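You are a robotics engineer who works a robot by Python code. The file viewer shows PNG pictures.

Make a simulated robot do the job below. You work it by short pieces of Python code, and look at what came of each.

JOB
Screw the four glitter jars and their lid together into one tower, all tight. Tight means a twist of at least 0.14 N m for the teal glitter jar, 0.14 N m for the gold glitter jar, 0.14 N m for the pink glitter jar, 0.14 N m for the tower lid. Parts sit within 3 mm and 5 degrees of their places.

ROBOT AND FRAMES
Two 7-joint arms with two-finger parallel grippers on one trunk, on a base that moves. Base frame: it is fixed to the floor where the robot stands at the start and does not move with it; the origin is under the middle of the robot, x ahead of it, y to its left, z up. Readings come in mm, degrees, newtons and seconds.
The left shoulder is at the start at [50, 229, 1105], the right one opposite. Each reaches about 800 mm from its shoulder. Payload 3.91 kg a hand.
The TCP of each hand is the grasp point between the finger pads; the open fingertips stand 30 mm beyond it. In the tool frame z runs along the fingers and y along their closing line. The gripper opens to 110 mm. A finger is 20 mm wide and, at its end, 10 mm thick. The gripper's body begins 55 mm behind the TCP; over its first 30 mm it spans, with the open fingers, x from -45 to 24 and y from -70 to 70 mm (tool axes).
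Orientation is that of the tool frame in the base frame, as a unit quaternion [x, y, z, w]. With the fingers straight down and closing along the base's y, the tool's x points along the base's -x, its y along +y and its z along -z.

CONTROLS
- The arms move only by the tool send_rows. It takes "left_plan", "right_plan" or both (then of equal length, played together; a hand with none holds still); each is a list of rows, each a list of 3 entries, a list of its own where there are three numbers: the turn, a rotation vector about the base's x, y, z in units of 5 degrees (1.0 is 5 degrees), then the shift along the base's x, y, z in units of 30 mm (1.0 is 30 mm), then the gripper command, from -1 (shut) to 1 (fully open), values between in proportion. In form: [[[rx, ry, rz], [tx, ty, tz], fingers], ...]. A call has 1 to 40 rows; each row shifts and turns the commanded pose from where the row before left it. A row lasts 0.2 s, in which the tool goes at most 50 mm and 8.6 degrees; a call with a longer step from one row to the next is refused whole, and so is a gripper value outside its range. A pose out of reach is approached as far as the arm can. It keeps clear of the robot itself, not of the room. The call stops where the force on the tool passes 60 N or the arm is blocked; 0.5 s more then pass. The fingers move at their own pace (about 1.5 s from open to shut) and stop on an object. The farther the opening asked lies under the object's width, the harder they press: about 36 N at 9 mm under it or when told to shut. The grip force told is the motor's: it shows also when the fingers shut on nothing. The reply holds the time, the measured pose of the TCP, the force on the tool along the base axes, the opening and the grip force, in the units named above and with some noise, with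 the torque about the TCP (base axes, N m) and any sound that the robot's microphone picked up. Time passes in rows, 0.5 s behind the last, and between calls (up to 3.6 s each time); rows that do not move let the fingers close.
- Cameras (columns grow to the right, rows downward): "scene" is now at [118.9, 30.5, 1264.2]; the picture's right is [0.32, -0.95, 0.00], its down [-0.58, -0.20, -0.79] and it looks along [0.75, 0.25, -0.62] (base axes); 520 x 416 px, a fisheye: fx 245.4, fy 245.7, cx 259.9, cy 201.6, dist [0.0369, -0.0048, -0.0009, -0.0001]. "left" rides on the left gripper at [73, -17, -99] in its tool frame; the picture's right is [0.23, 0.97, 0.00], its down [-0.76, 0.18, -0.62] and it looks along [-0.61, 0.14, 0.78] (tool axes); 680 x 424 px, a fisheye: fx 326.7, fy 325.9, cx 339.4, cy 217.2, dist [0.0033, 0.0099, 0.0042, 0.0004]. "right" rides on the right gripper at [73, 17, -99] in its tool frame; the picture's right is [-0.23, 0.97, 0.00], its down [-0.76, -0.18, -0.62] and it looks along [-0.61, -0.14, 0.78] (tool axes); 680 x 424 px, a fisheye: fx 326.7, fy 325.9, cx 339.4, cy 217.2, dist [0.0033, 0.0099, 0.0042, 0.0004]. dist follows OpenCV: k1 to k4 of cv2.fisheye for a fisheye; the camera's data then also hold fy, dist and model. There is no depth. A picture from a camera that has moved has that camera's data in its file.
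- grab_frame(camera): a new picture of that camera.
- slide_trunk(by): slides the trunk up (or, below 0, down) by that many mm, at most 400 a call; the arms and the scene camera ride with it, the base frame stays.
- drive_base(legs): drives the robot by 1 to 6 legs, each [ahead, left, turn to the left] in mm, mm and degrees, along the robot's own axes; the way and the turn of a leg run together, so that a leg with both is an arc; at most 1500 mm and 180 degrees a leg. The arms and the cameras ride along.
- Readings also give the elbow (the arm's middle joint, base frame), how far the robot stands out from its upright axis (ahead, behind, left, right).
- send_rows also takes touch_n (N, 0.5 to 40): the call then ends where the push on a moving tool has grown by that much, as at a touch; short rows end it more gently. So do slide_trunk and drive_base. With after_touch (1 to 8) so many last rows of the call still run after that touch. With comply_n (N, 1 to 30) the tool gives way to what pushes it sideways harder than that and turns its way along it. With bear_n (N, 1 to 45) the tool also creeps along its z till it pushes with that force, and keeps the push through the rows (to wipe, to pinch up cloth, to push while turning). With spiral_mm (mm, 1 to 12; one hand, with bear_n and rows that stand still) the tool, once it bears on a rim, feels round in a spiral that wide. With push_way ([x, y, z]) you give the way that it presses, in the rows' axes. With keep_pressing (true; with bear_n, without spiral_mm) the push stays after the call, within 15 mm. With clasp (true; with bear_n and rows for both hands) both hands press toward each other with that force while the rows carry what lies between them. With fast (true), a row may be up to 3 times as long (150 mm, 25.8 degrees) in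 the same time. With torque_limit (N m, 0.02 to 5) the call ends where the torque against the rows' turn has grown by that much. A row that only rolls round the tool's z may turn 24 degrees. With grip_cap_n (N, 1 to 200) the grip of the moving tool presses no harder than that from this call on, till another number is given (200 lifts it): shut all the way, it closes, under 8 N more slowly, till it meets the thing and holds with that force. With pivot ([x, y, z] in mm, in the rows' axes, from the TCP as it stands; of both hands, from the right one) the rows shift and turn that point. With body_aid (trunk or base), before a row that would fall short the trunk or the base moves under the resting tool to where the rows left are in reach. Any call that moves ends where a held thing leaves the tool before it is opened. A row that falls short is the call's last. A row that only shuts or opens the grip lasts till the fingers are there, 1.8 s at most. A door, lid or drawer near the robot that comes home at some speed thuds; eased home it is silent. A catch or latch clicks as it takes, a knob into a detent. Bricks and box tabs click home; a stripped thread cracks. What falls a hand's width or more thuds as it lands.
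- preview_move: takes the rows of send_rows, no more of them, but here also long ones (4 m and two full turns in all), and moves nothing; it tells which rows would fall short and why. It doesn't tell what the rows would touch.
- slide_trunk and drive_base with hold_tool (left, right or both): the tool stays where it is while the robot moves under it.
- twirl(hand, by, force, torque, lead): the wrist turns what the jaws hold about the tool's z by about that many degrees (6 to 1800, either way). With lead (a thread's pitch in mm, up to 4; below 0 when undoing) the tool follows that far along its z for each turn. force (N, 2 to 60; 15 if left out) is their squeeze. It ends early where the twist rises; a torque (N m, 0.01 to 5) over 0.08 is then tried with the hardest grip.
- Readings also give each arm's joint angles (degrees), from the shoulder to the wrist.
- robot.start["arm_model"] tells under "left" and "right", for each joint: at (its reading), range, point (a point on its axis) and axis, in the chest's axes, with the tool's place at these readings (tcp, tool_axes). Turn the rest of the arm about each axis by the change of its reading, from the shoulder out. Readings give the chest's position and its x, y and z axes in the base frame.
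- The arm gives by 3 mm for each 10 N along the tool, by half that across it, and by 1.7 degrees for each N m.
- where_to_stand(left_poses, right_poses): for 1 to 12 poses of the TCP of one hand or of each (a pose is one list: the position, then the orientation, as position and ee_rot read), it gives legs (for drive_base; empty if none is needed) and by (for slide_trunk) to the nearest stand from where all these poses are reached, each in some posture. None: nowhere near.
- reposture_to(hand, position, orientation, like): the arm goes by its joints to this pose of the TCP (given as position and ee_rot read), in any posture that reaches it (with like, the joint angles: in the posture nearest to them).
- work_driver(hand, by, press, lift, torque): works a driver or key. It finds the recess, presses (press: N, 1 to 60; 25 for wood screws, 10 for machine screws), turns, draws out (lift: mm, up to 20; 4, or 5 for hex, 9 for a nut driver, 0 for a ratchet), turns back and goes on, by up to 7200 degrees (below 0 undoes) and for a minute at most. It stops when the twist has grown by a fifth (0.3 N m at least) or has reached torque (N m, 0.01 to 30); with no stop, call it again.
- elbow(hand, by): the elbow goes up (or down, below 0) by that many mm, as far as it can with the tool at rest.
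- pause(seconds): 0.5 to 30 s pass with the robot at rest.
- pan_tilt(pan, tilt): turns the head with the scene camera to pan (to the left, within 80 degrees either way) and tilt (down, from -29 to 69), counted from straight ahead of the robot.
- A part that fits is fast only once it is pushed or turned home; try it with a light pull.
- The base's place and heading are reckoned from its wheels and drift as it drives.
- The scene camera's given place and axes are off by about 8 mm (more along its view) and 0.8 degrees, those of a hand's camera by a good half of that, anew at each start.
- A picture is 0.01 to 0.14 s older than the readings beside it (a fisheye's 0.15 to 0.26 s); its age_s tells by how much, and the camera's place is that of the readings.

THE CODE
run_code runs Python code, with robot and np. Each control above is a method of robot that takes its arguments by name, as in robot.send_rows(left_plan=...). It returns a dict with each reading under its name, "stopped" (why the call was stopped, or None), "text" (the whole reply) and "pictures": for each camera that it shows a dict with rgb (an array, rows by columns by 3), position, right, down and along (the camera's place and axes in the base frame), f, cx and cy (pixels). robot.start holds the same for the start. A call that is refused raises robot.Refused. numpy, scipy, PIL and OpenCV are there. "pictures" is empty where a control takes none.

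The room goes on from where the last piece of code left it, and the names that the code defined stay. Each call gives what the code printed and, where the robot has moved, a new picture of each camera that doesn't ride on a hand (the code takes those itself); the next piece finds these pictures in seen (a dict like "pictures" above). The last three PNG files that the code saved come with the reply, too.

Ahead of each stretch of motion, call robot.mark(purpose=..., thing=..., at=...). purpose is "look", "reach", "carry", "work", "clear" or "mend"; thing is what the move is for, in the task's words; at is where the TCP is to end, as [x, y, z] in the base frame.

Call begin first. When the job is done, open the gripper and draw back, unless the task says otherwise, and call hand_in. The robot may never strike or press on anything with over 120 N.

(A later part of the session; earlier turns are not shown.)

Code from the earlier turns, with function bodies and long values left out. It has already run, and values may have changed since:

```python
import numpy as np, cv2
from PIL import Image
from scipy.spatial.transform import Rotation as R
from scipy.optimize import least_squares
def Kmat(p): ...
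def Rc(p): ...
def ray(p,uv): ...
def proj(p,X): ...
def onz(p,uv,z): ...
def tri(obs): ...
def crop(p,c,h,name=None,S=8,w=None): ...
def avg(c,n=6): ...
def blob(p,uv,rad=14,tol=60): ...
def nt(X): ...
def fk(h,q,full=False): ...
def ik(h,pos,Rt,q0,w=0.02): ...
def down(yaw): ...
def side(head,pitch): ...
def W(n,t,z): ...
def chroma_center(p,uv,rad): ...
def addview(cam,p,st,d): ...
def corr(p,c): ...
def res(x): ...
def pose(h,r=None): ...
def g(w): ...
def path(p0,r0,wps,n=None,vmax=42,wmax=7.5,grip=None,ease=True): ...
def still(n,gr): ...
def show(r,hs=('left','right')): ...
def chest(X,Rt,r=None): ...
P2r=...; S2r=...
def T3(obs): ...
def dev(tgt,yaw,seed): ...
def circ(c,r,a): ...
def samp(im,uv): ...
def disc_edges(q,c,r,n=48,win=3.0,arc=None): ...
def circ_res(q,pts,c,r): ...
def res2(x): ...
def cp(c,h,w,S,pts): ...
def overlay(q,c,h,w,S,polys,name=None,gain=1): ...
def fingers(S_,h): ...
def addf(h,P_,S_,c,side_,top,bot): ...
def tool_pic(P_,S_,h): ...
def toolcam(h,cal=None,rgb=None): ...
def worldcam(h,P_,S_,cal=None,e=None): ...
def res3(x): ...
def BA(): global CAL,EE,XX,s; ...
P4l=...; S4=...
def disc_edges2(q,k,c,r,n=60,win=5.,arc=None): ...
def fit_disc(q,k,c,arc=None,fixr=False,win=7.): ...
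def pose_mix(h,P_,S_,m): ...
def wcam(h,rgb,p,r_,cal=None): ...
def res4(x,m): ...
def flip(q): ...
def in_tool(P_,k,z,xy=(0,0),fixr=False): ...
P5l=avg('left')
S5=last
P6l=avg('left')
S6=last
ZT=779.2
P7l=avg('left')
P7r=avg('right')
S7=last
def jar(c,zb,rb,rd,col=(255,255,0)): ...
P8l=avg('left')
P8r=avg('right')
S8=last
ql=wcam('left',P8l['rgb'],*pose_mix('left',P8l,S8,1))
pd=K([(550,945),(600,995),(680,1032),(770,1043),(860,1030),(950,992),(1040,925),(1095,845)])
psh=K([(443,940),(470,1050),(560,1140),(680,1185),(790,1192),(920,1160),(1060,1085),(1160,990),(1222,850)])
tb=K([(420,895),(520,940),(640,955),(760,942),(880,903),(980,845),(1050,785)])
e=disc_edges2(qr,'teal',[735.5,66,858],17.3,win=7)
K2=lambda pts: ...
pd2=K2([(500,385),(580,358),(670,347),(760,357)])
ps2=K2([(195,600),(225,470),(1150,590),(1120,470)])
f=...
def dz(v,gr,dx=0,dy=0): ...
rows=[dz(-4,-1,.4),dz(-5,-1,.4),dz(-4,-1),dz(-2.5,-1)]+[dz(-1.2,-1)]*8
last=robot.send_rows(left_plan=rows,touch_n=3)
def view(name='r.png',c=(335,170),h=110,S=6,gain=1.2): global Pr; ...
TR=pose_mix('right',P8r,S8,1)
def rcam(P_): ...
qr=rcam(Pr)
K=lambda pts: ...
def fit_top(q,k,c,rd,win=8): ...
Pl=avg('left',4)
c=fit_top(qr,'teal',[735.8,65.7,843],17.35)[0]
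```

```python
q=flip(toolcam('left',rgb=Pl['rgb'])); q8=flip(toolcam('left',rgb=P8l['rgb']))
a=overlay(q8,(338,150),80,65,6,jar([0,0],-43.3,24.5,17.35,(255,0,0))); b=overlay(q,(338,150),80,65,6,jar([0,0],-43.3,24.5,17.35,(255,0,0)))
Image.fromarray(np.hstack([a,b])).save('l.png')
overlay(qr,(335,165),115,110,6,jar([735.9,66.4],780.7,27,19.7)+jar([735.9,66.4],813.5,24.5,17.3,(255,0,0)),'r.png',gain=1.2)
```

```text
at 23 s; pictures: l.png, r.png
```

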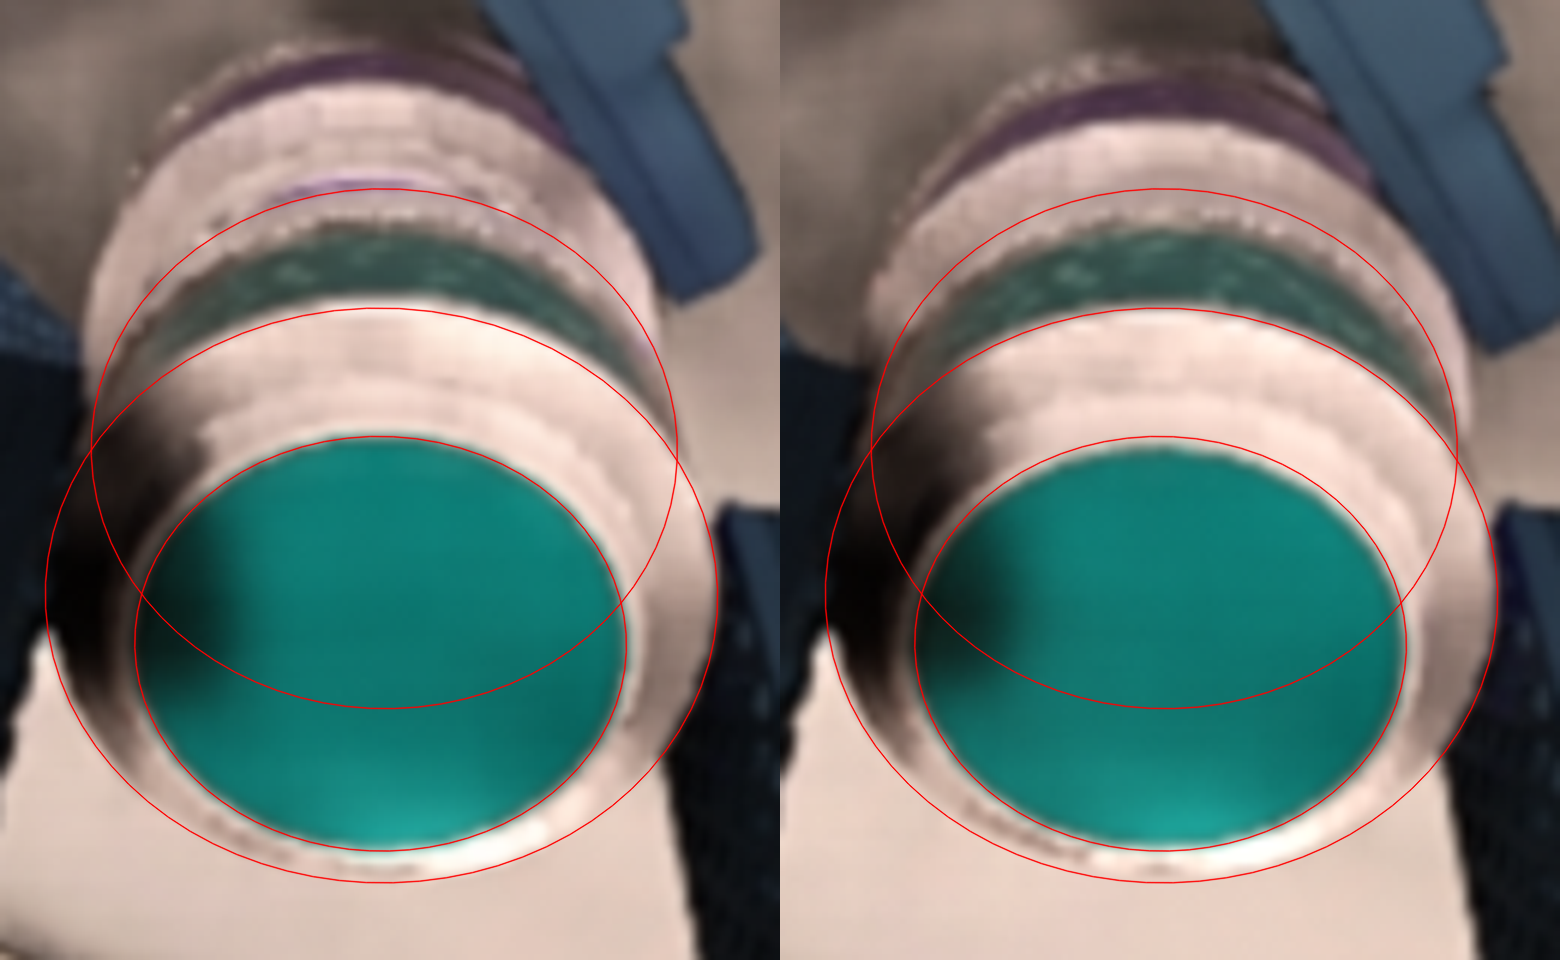

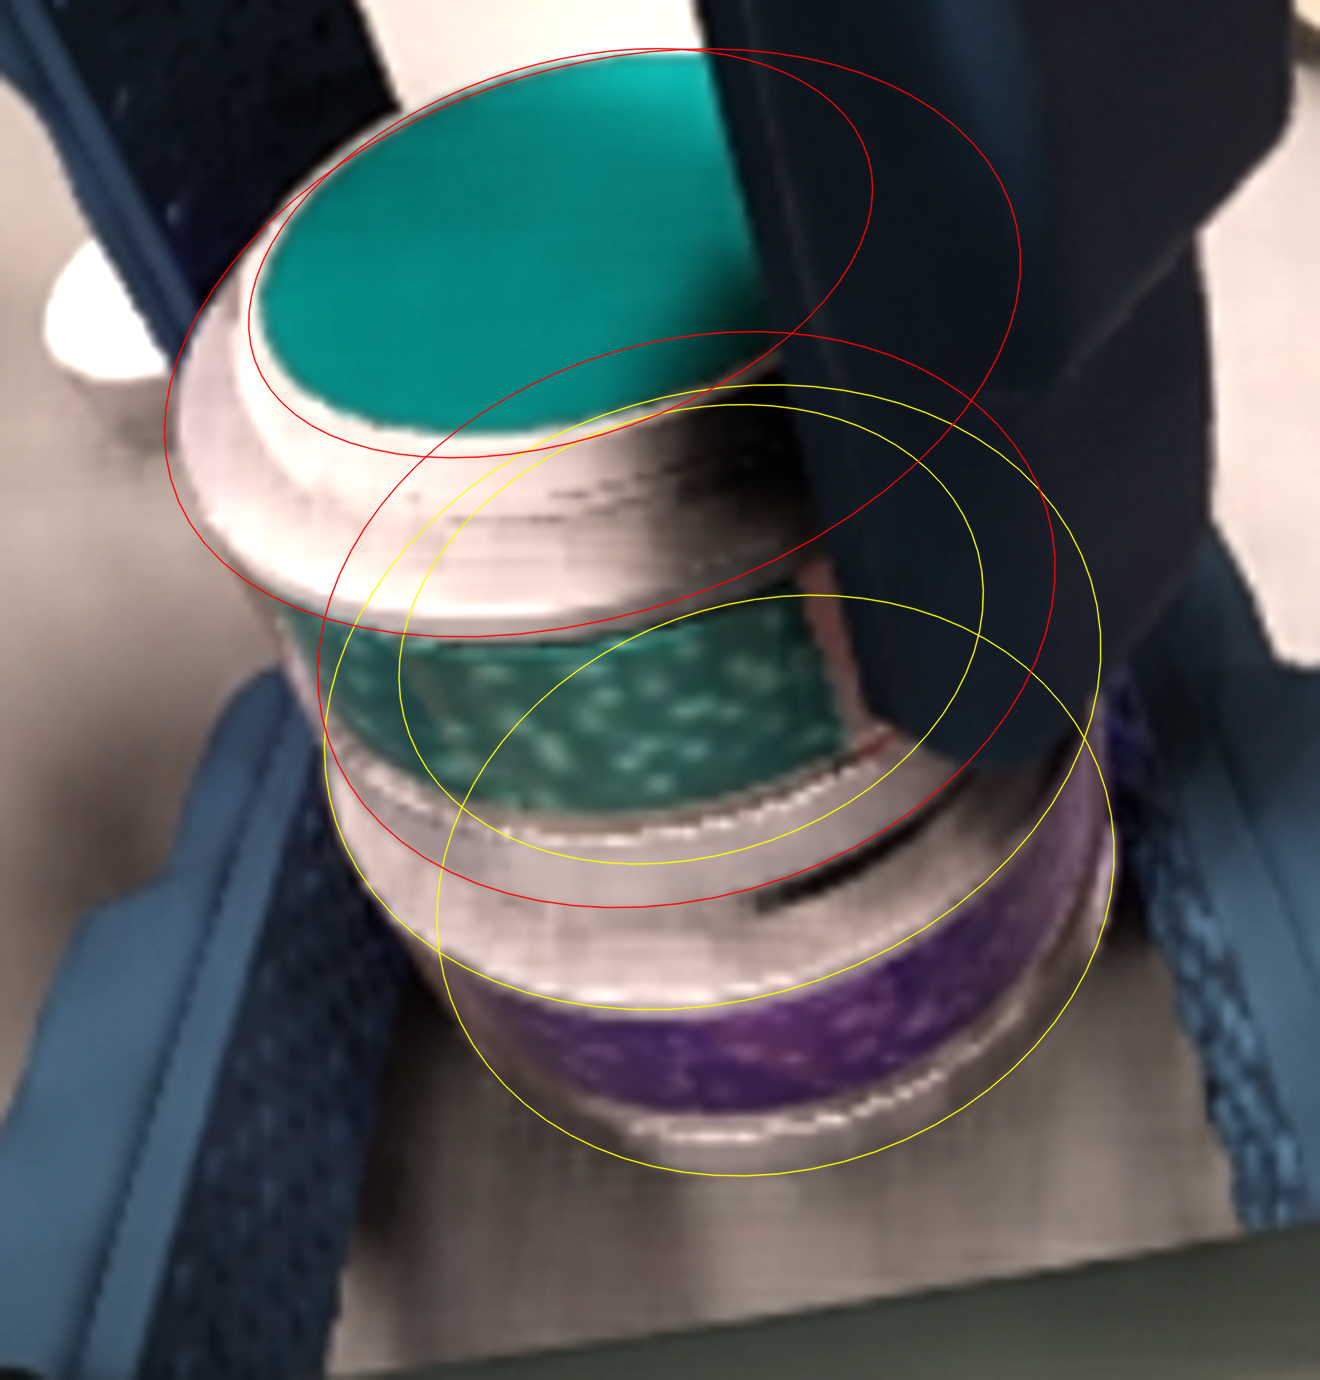

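```python
def ring(c,r,a,tilt=(0,0),h=0):
    Rt=R.from_rotvec(np.radians([tilt[0],tilt[1],0])); return np.array(c)+Rt.apply(circ([0,0,h],r,a))
def ring_res(q,pts,c,r,tilt=(0,0),h=0):
    a=np.linspace(0,2*np.pi,361); pr=proj(q,ring(c,r,a,tilt,h))
    i=np.argmin(((pts[:,None]-pr[None,:-1])**2).sum(2),1); t=pr[i+1]-pr[i-1+(i==0)*(-1)]; t/=np.linalg.norm(t,axis=1)[:,None]
    d=pts-pr[i]; return d[:,0]*t[:,1]-d[:,1]*t[:,0]
def band_edges(q,c,r,arc,n=25,win=5,sign=1):
    """dark band (below) to white shoulder (above); sign=-1: band (above) to pale skirt (below)"""
    im=q['rgb'].astype(float); a=np.radians(np.linspace(*arc,n)); X=circ(c,r,a); pts=proj(q,X); up=proj(q,X+[0,0,1])-pts; tg=proj(q,circ(c,r,a+.01))-pts; out=[]
    for u,t,w_ in zip(pts,tg,up):
        nn=np.array([t[1],-t[0]]); nn/=np.linalg.norm(nn); nn*=np.sign(nn@w_)*sign
        s_=np.arange(-win,win+.01,.25); uv=u+np.outer(s_,nn); v=samp(im,uv); L=v@[.299,.587,.114]
        gr=np.convolve(np.gradient(L),np.ones(3)/3,'same'); i=np.argmax(gr)
        if i<3 or i>len(L)-4: continue
        i0=max(i-8,0); lo=L[i0:i].min(); hi=L[i:i+9].max()
        if hi-lo<40: continue
        i0=i0+np.argmin(L[i0:i]); th_=(lo+hi)/2; j=i0+np.argmax(L[i0:]>th_)
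        out.append(uv[j-1]+(uv[j]-uv[j-1])*(th_-L[j-1])/(L[j]-L[j-1]))
    return np.array(out)
# teal band geometry in the level grip (flip frame: camera at azimuth +13)
e=band_edges(q8,[0,0,-20],24.5,(-25,50)); f=least_squares(lambda x:circ_res(q8,e,[0,x[1],x[0]],24.5),[-20,0]); print('teal band top',f.x,len(e),f.fun.std()); hb=f.x[0]+43.3
# teal pose now
e=disc_edges2(q,'teal',[0,0,-13.3],17.3,n=90); eb=band_edges(q,[0,0,-20],24.5,(-25,50))
f=least_squares(lambda x:np.r_[ring_res(q,e,x[:3],17.4,x[3:],30),ring_res(q,eb,x[:3],24.5,x[3:],hb)],[0,0,-43.3,0,0],loss='soft_l1',f_scale=.3); print('teal bottom, tilt',f.x,f.fun.std())
for qq,zs in ((q8,(-89.5,-90.5,-91.5)),(q,(-74.5,-75.5,-76.5))):
    for zt in zs:
        e=band_edges(qq,[0,0,zt+hb],27,(-25,45),win=6); f=least_squares(lambda x:circ_res(qq,e,[x[0],x[1],zt+hb],27),[0,0],loss='soft_l1',f_scale=.3); print('purple (flip tool)',zt,f.x,len(e),f.fun.std())
# right camera
e=disc_edges2(qr,'teal',[736.5,72.4,839.6],17.35,n=90); eb=band_edges(qr,[736,67,813.5+hb],24.5,(215,285),win=7)
tb=cp((335,165),115,110,6,[(450,880),(540,903),(760,903),(850,868),(930,810),(965,775)])
f=least_squares(lambda x:np.r_[ring_res(qr,e,x[:3],17.4,x[3:],30),ring_res(qr,eb,x[:3],24.5,x[3:],hb),ring_res(qr,tb,x[:3],24.5,x[3:],0)],[736,66,813.5,0,0],loss='soft_l1',f_scale=.3); print('R teal bottom, tilt',f.x,f.fun.std())
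for zt in (779,780,781):
    e=band_edges(qr,[735.9,66.4,780.7+hb],27,(215,310),win=6); f=least_squares(lambda x:circ_res(qr,e,[x[0],x[1],zt+hb],27),[736,66],loss='soft_l1',f_scale=.3); print('R purple',zt,f.x,len(e),f.fun.std())
```

```text
teal band top [-20.12  -0.22] 25 0.1870876549341555
teal bottom, tilt [  1.11  -0.14 -43.16  -0.27  -2.81] 0.20491346312940315
purple (flip tool) -89.5 [-0.78  1.84] 25 0.15800287244563668
purple (flip tool) -90.5 [-1.03  1.78] 25 0.13641267663101825
purple (flip tool) -91.5 [-1.29  1.73] 25 0.12756354696134634
purple (flip tool) -74.5 [0.48 1.01] 25 0.23943914394520416
purple (flip tool) -75.5 [0.19 0.93] 25 0.23029172581215368
purple (flip tool) -76.5 [-0.09  0.86] 25 0.2160507155888423
R teal bottom, tilt [735.44  65.08 813.93  -1.81   2.94] 1.2598857316379
R purple 779 [736.38  67.92] 19 0.967713480447916
R purple 780 [736.38  67.34] 19 0.9742098572622055
R purple 781 [736.37  66.76] 19 0.981358023562272
at 23 s; pictures: none, as the robot has not moved
```

```python
def state(k='teal',z0=-43.3,kb='purple',zb=None,pr=True):
    """pose of the held jar and of the one below in the left tool (flip) frame"""
    global Pl,q
    Pl=avg('left',4); q=flip(toolcam('left',rgb=Pl['rgb'])); Rj=RB[k]; x=np.array([0,0,z0,0,0.])
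    for w_ in (7,4):
        e=disc_edges2(q,k,ring(x[:3],0,0,x[3:],30)[0],RDD[k],n=90,win=w_); eb=band_edges(q,ring(x[:3],0,0,x[3:],hb)[0],Rj,(-25,50),win=w_)
        f=least_squares(lambda x:np.r_[ring_res(q,e,x[:3],RDD[k],x[3:],30),ring_res(q,eb,x[:3],Rj,x[3:],hb)],x,loss='soft_l1',f_scale=.3); x=f.x
    print(k,'bottom xyz, tilt',x,len(e),len(eb),round(f.fun.std(),2))
    if zb is not None:
        y=[0,0]
        for w_ in (6,4):
            e=band_edges(q,[y[0],y[1],zb+hb],RB[kb],(-25,45),win=w_); f=least_squares(lambda x:circ_res(q,e,[x[0],x[1],zb+hb],RB[kb]),y,loss='soft_l1',f_scale=.3); y=f.x
        print(kb,'xy',y,'for bottom z',round(zb,1),len(e),round(f.fun.std(),2)); return x,y
    return x
RB=dict(purple=27,teal=24.5,gold=22,pink=19.5); RDD=dict(purple=19.9,teal=17.4,gold=14.9,pink=12.4)
last=robot.send_rows(left_plan=[dz(0,-1,.3,-.9)]+still(7,-1),bear_n=5); show(last)
state('teal',-43.3,'purple',ZT-pose('left')[0][2]); view(c=(335,165),h=115)
```

```text
t 25.1 stopped: None
left [736.8  66.7 853.2] z [-0.  0. -1.] xaz -150.0 F [-0.7, 1.4, 4.7] M [0.03, -0.04, -0.01] w 47.7 gf 17.8 q [99.3, 7.6, -111.9, 90.4, 99.7, -69.7, 97.9]
right [732.   47.5 802.5] z [ 0.26  0.89 -0.37] xaz 73.7 F [1.3, -1.4, 0.5] M [0.09, 0.06, 0.0] w 52.9 gf 27.4 q [73.6, 46.6, -116.9, 113.2, -55.3, -15.1, -57.1]
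["left joints allow a turn about the tool's z of: [270.0, -90.0]"]
teal bottom xyz, tilt [ -0.01  -0.08 -43.64   0.21  -0.26] 73 25 0.21
purple xy [-0.39  0.71] for bottom z -74.0 25 0.22
at 25 s; pictures: scene, r.png
```

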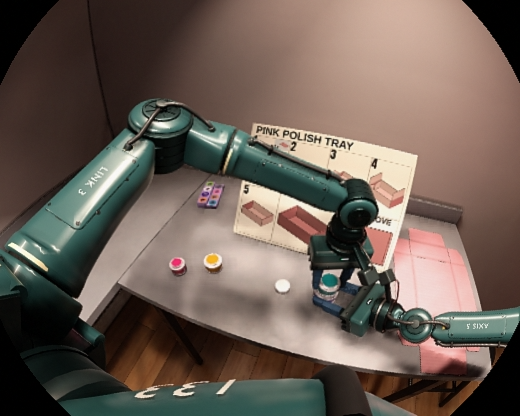

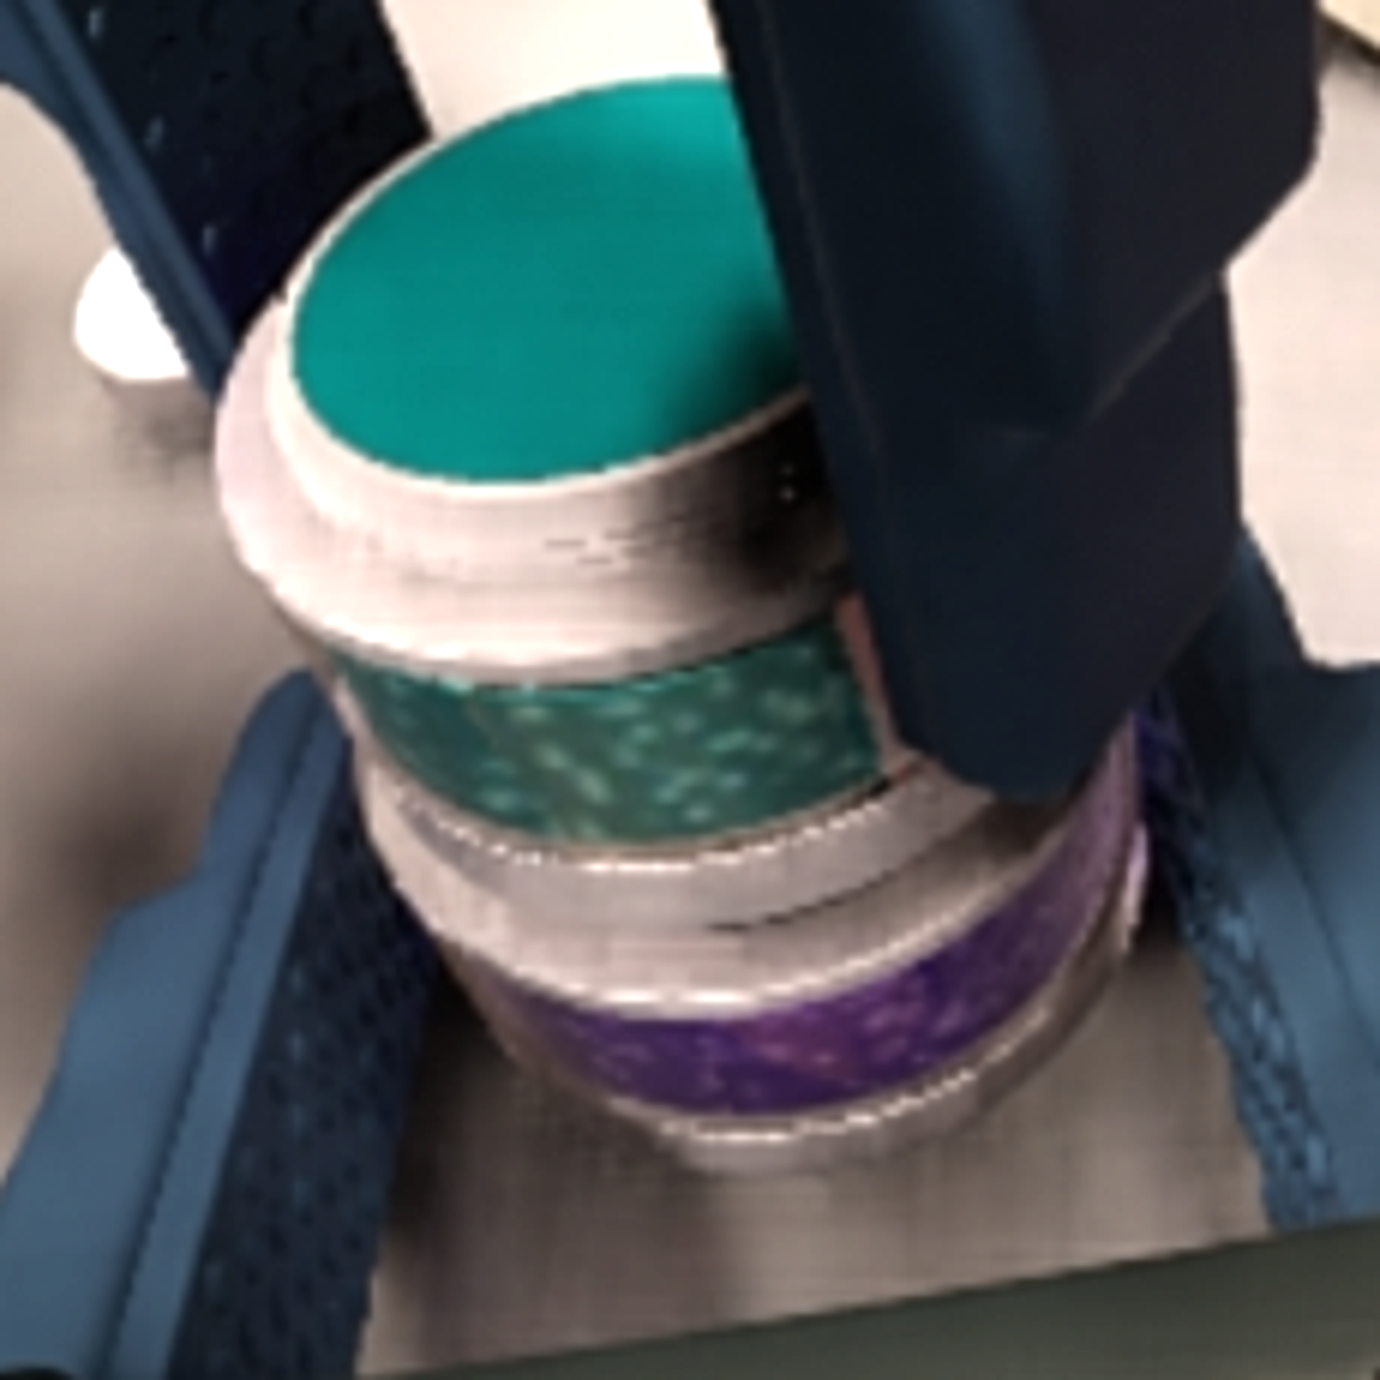

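```python
def pair(kt,kb,zb,zt,xy=(736.2,66.5),arc=(215,280),draw=True):
    qr=rcam(Pr); out=[]
    for k,z in ((kb,zb),(kt,zt)):
        y=np.array(xy,float)
        for w_ in (7,3):
            e=band_edges(qr,[y[0],y[1],z+hb],RB[k],arc,win=w_)
            f=least_squares(lambda x:circ_res(qr,e,[x[0],x[1],z+hb],RB[k]),y,loss='soft_l1',f_scale=.3); y=f.x
        print(k,z,y,len(e),f.fun.std().round(2)); out.append(y)
    if draw: overlay(qr,(335,165),115,110,6,jar(out[0],zb,RB[kb],RDD[kb])+jar(out[1],zt,RB[kt],RDD[kt],(255,0,0)),'r.png',gain=1.2)
    return out
for zt in (809,810,812,811): pair('teal','purple',781,zt)
```

```text
purple 781 [736.39  66.61] 24 0.6
teal 809 [737.32  67.98] 12 1.13
purple 781 [736.39  66.61] 24 0.6
teal 810 [737.72  67.12] 13 0.95
purple 781 [736.39  66.61] 24 0.6
teal 812 [737.8   65.28] 13 0.96
purple 781 [736.39  66.61] 24 0.6
teal 811 [737.74  66.22] 13 0.96
at 25 s; pictures: r.png
```

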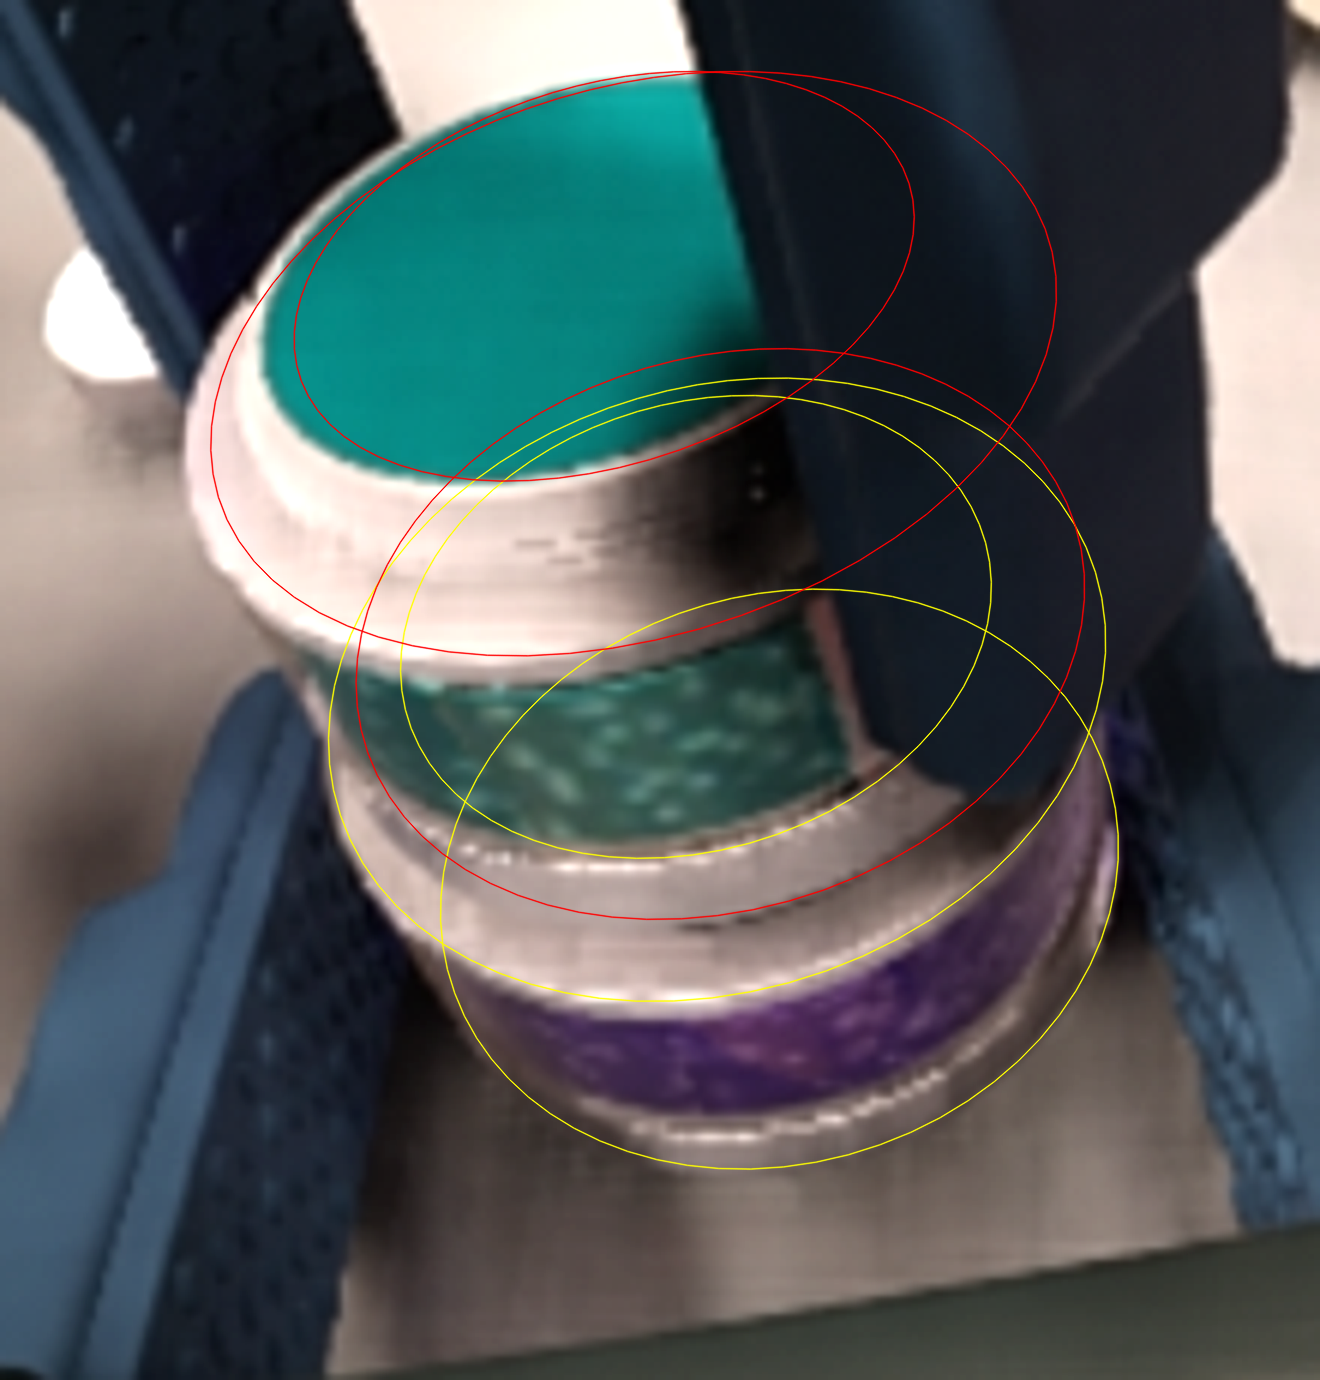

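```python
def turn(deg,gr=-1,dzz=0): return [[0,0,-deg/5],[0,0,dzz/30],gr]
robot.mark(purpose='work',thing='teal glitter jar',at=[736.5,66.3,848.])
last=robot.send_rows(left_plan=[turn(6)]+[turn(12)]*7,bear_n=5,torque_limit=0.12); show(last)
state('teal',-43.3,'purple',ZT-pose('left')[0][2]); view(c=(335,165),h=115)
```

```text
t 27.2 stopped: None
left [734.4  65.5 853. ] z [-0.  0. -1.] xaz 120.3 F [-1.0, 0.9, 3.4] M [-0.11, -0.04, 0.01] w 47.7 gf 17.4 q [94.4, 9.3, -106.0, 90.5, 94.2, -74.8, 8.8]
right [732.   47.7 802.4] z [ 0.26  0.89 -0.37] xaz 73.3 F [1.3, -1.4, 0.5] M [0.13, 0.08, -0.07] w 52.9 gf 27.4 q [73.4, 46.6, -116.8, 113.2, -55.5, -15.2, -57.0]
["left joints allow a turn about the tool's z of: [180.0, -160.0]"]
teal bottom xyz, tilt [ -1.78  -0.82 -27.16  -4.23  14.66] 8 22 0.14
purple xy [-0.69 -0.07] for bottom z -73.8 25 0.22
at 27 s; pictures: scene, r.png
```

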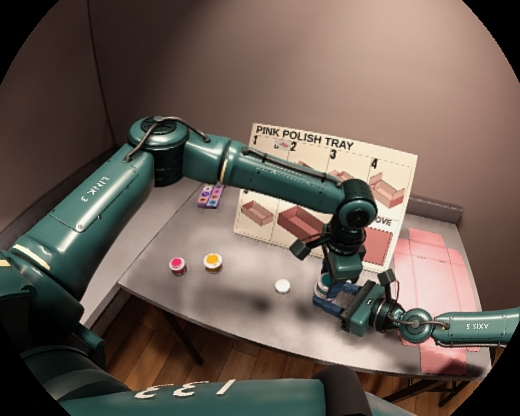

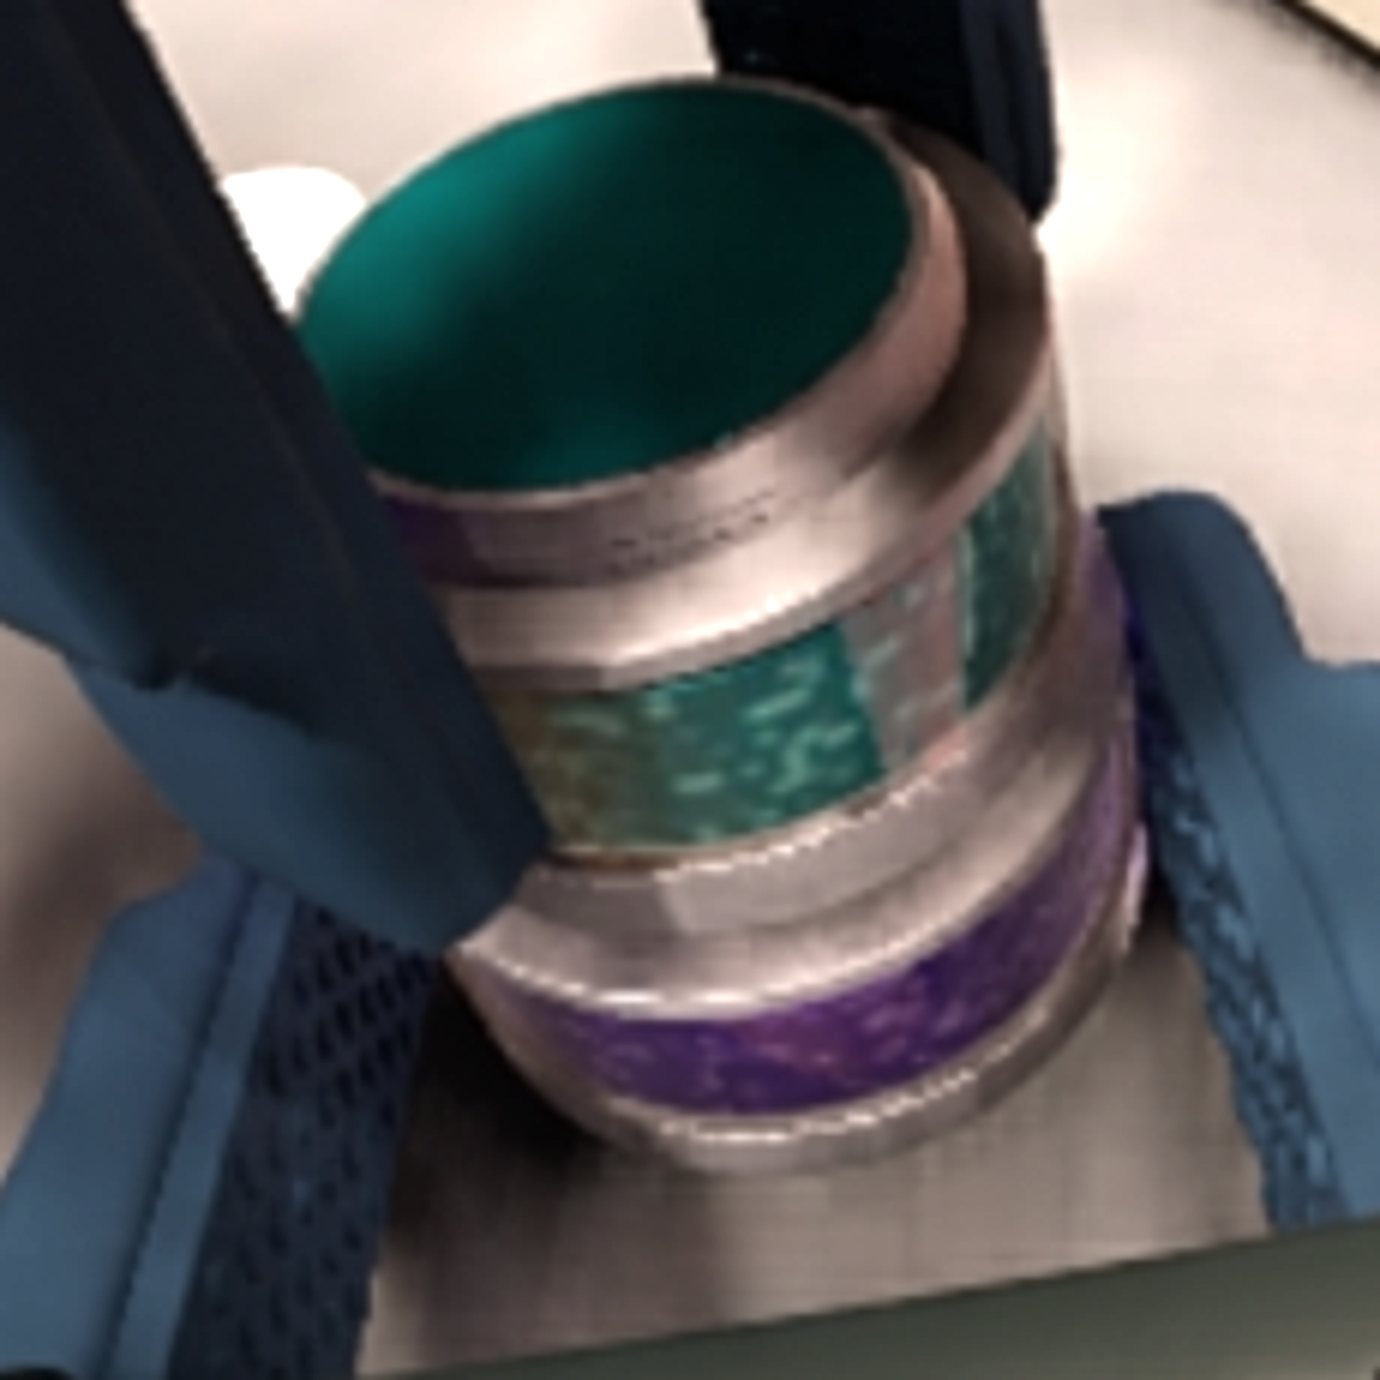

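```python
last=robot.send_rows(left_plan=[turn(8)]+[turn(12)]*13+[turn(6)],bear_n=4,torque_limit=0.10); show(last)
view(c=(335,165),h=115)
Pl=avg('left',4); Image.fromarray(Pl['rgb']).resize((1360,848),Image.BICUBIC).save('l.png')
```

```text
t 30.6 stopped: None
left [736.4  66.9 851.5] z [-0.01 -0.01 -1.  ] xaz -49.8 F [0.4, 1.1, 2.9] M [-0.09, 0.05, 0.05] w 47.7 gf 17.2 q [88.8, 10.8, -99.6, 90.5, 89.2, -79.9, -161.5]
right [731.9  47.8 802.4] z [ 0.26  0.89 -0.37] xaz 74.0 F [-0.5, -0.7, 0.0] M [0.05, -0.05, -0.03] w 52.9 gf 27.2 q [73.7, 46.5, -117.1, 113.2, -55.2, -15.3, -57.3]
["left joints allow a turn about the tool's z of: [10.0, -330.0]"]
at 31 s; pictures: scene, r.png, l.png
```

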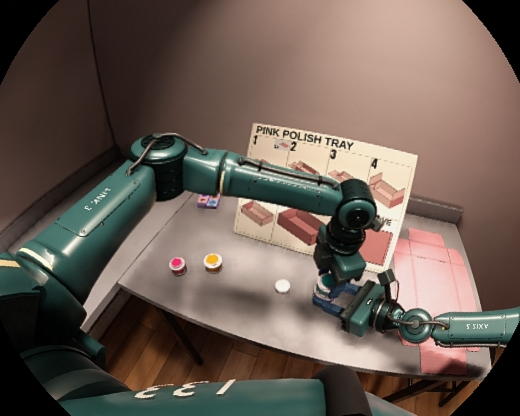

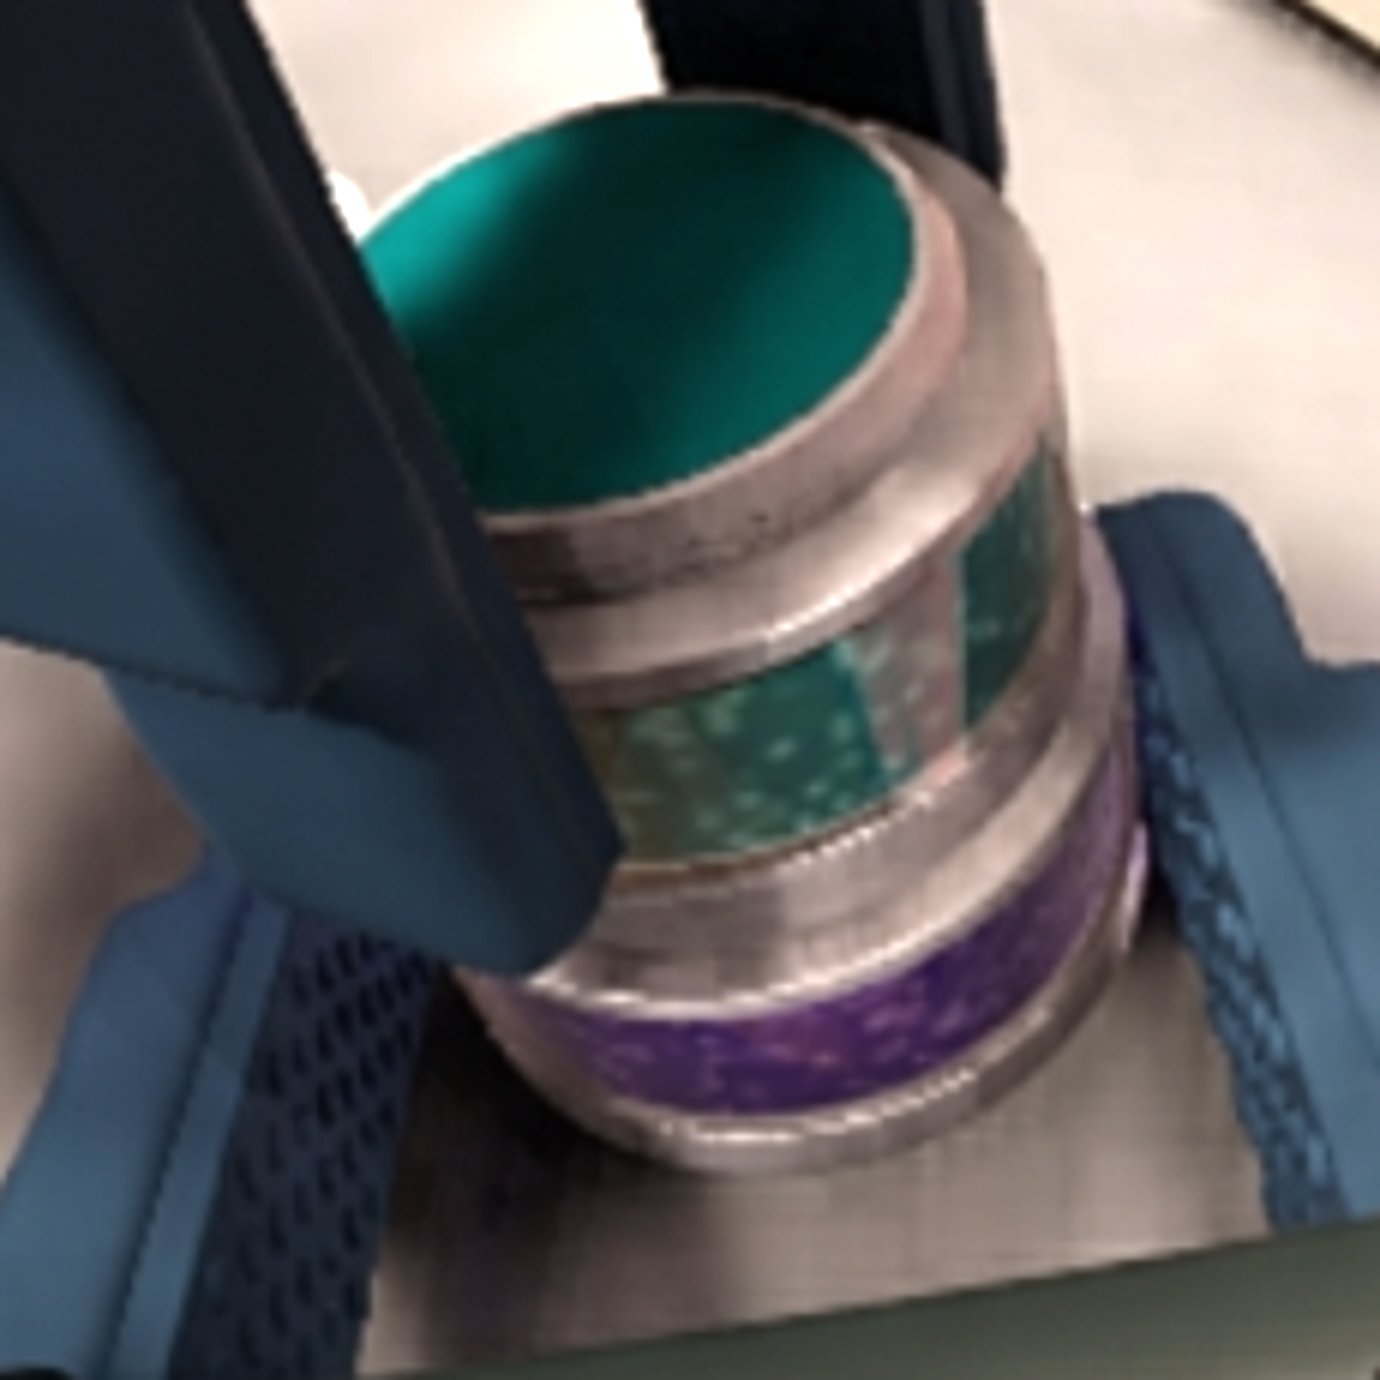

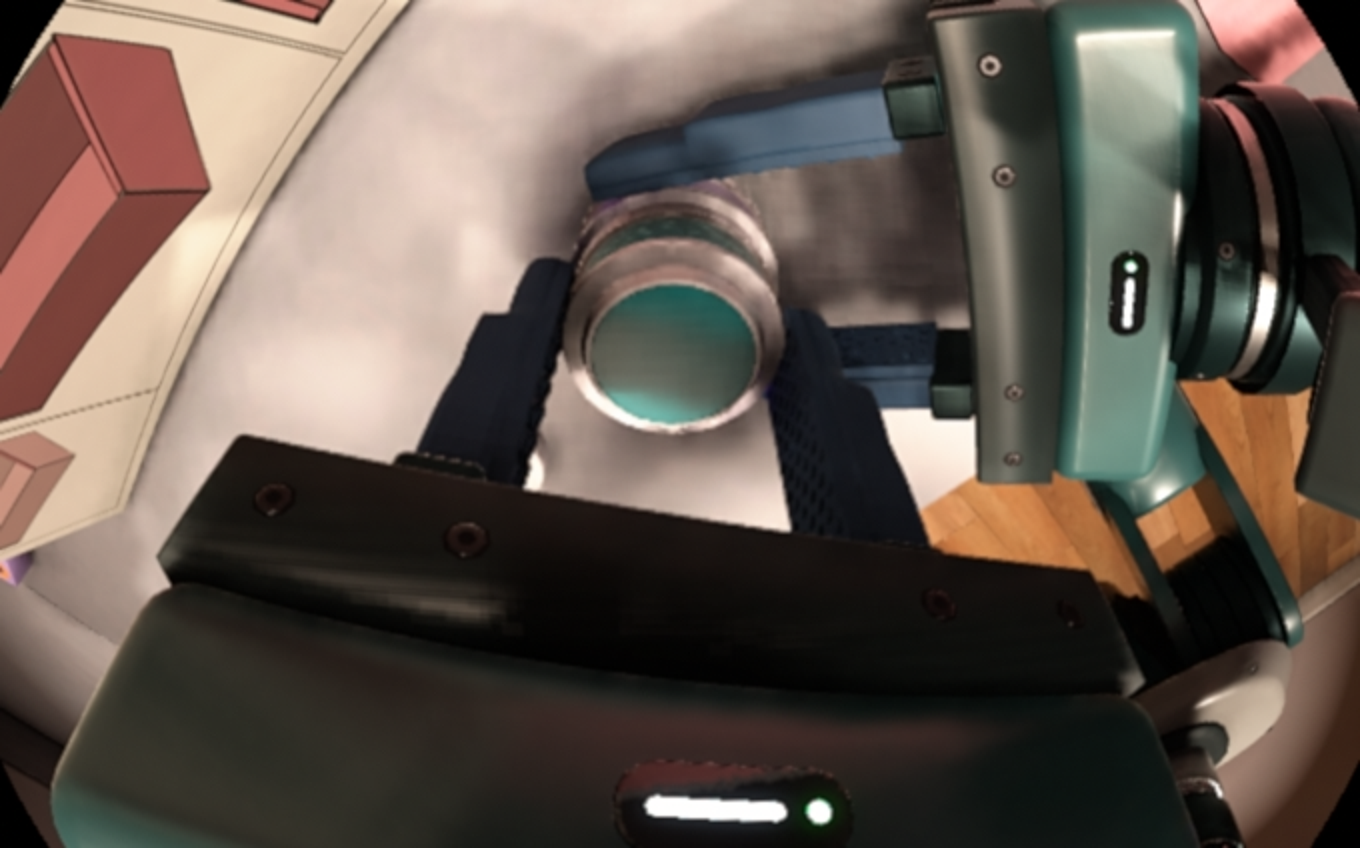

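```python
def back(deg,w,lift=0.8):
    n=int(np.ceil((deg-16)/23.5))
    return [[[0,0,0],[0,0,0],g(w)],turn(-8,g(w),lift)]+[turn(-(deg-16)/n,g(w))]*n+[turn(-8,g(w)),[[0,0,0],[0,0,0],g(w)],[[0,0,0],[0,0,0],-1]]
last=robot.send_rows(left_plan=back(260,58),grip_cap_n=20); show(last)
state('teal',-43.3,'purple',ZT-pose('left')[0][2]); view(c=(335,165),h=115)
```

```text
t 35.0 stopped: None
left [736.2  65.  850.1] z [-0.    0.01 -1.  ] xaz -149.9 F [-0.7, -0.1, 0.3] M [-0.04, -0.01, 0.01] w 47.7 gf 21.3 q [85.3, 10.7, -96.2, 90.0, 85.4, -83.2, 98.6]
right [732.1  47.4 802.6] z [ 0.26  0.89 -0.37] xaz 74.0 F [-0.1, -0.2, 0.5] M [0.07, -0.01, 0.0] w 52.9 gf 27.4 q [72.7, 46.4, -116.5, 112.7, -56.1, -15.0, -56.9]
["left joints allow a turn about the tool's z of: [270.0, -70.0]"]
teal bottom xyz, tilt [ -0.1   -0.1  -42.11   0.19   0.03] 73 24 0.2
purple xy [-0.55  0.75] for bottom z -70.9 25 0.22
at 35 s; pictures: scene, r.png
```

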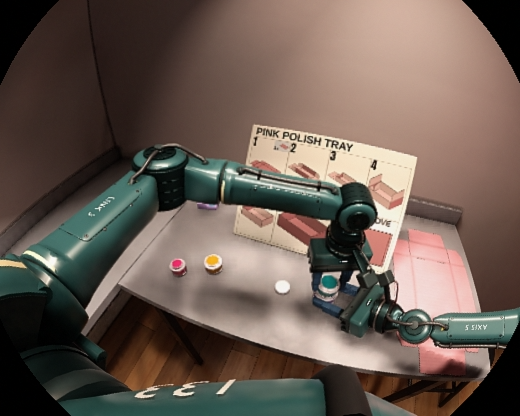

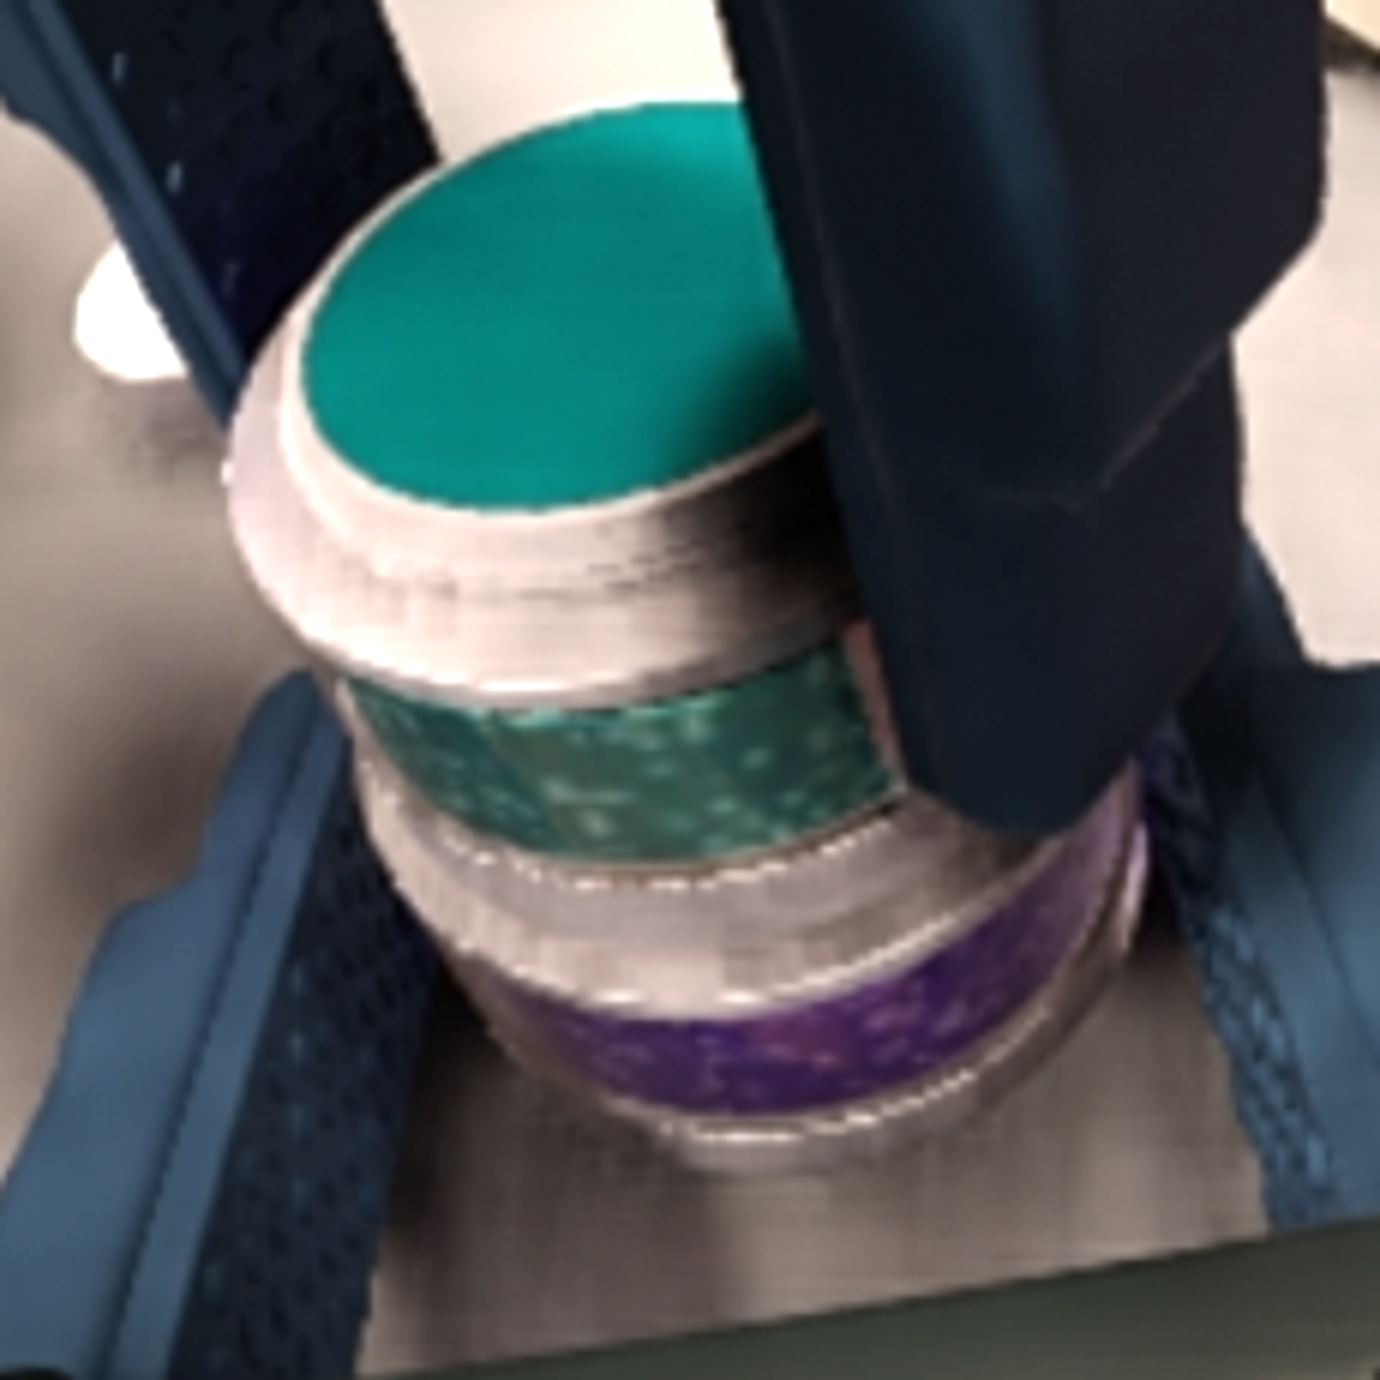

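```python
def yaw_of(r): 
    M=pose('left',r)[1].as_matrix(); return np.degrees(np.arctan2(M[1,0],M[0,0]))
last=robot.send_rows(left_plan=[turn(6.5)]*40,bear_n=3,torque_limit=0.12,grip_cap_n=11); show(last)
view(c=(335,165),h=115)
```

```text
t 43.5 stopped: None
left [735.7  66.8 848.5] z [-0.   -0.01 -1.  ] xaz -49.8 F [0.1, 0.6, 2.6] M [-0.06, 0.05, 0.09] w 48.1 gf 11.5 q [84.8, 11.0, -96.0, 90.1, 85.1, -82.8, -161.7]
right [732.   47.6 802.4] z [ 0.26  0.89 -0.37] xaz 73.9 F [0.1, -1.5, 0.4] M [0.03, 0.03, -0.12] w 52.9 gf 27.6 q [72.8, 46.3, -116.7, 112.7, -55.9, -15.3, -57.0]
["left joints allow a turn about the tool's z of: [10.0, -340.0]"]
at 43 s; pictures: scene, r.png
```

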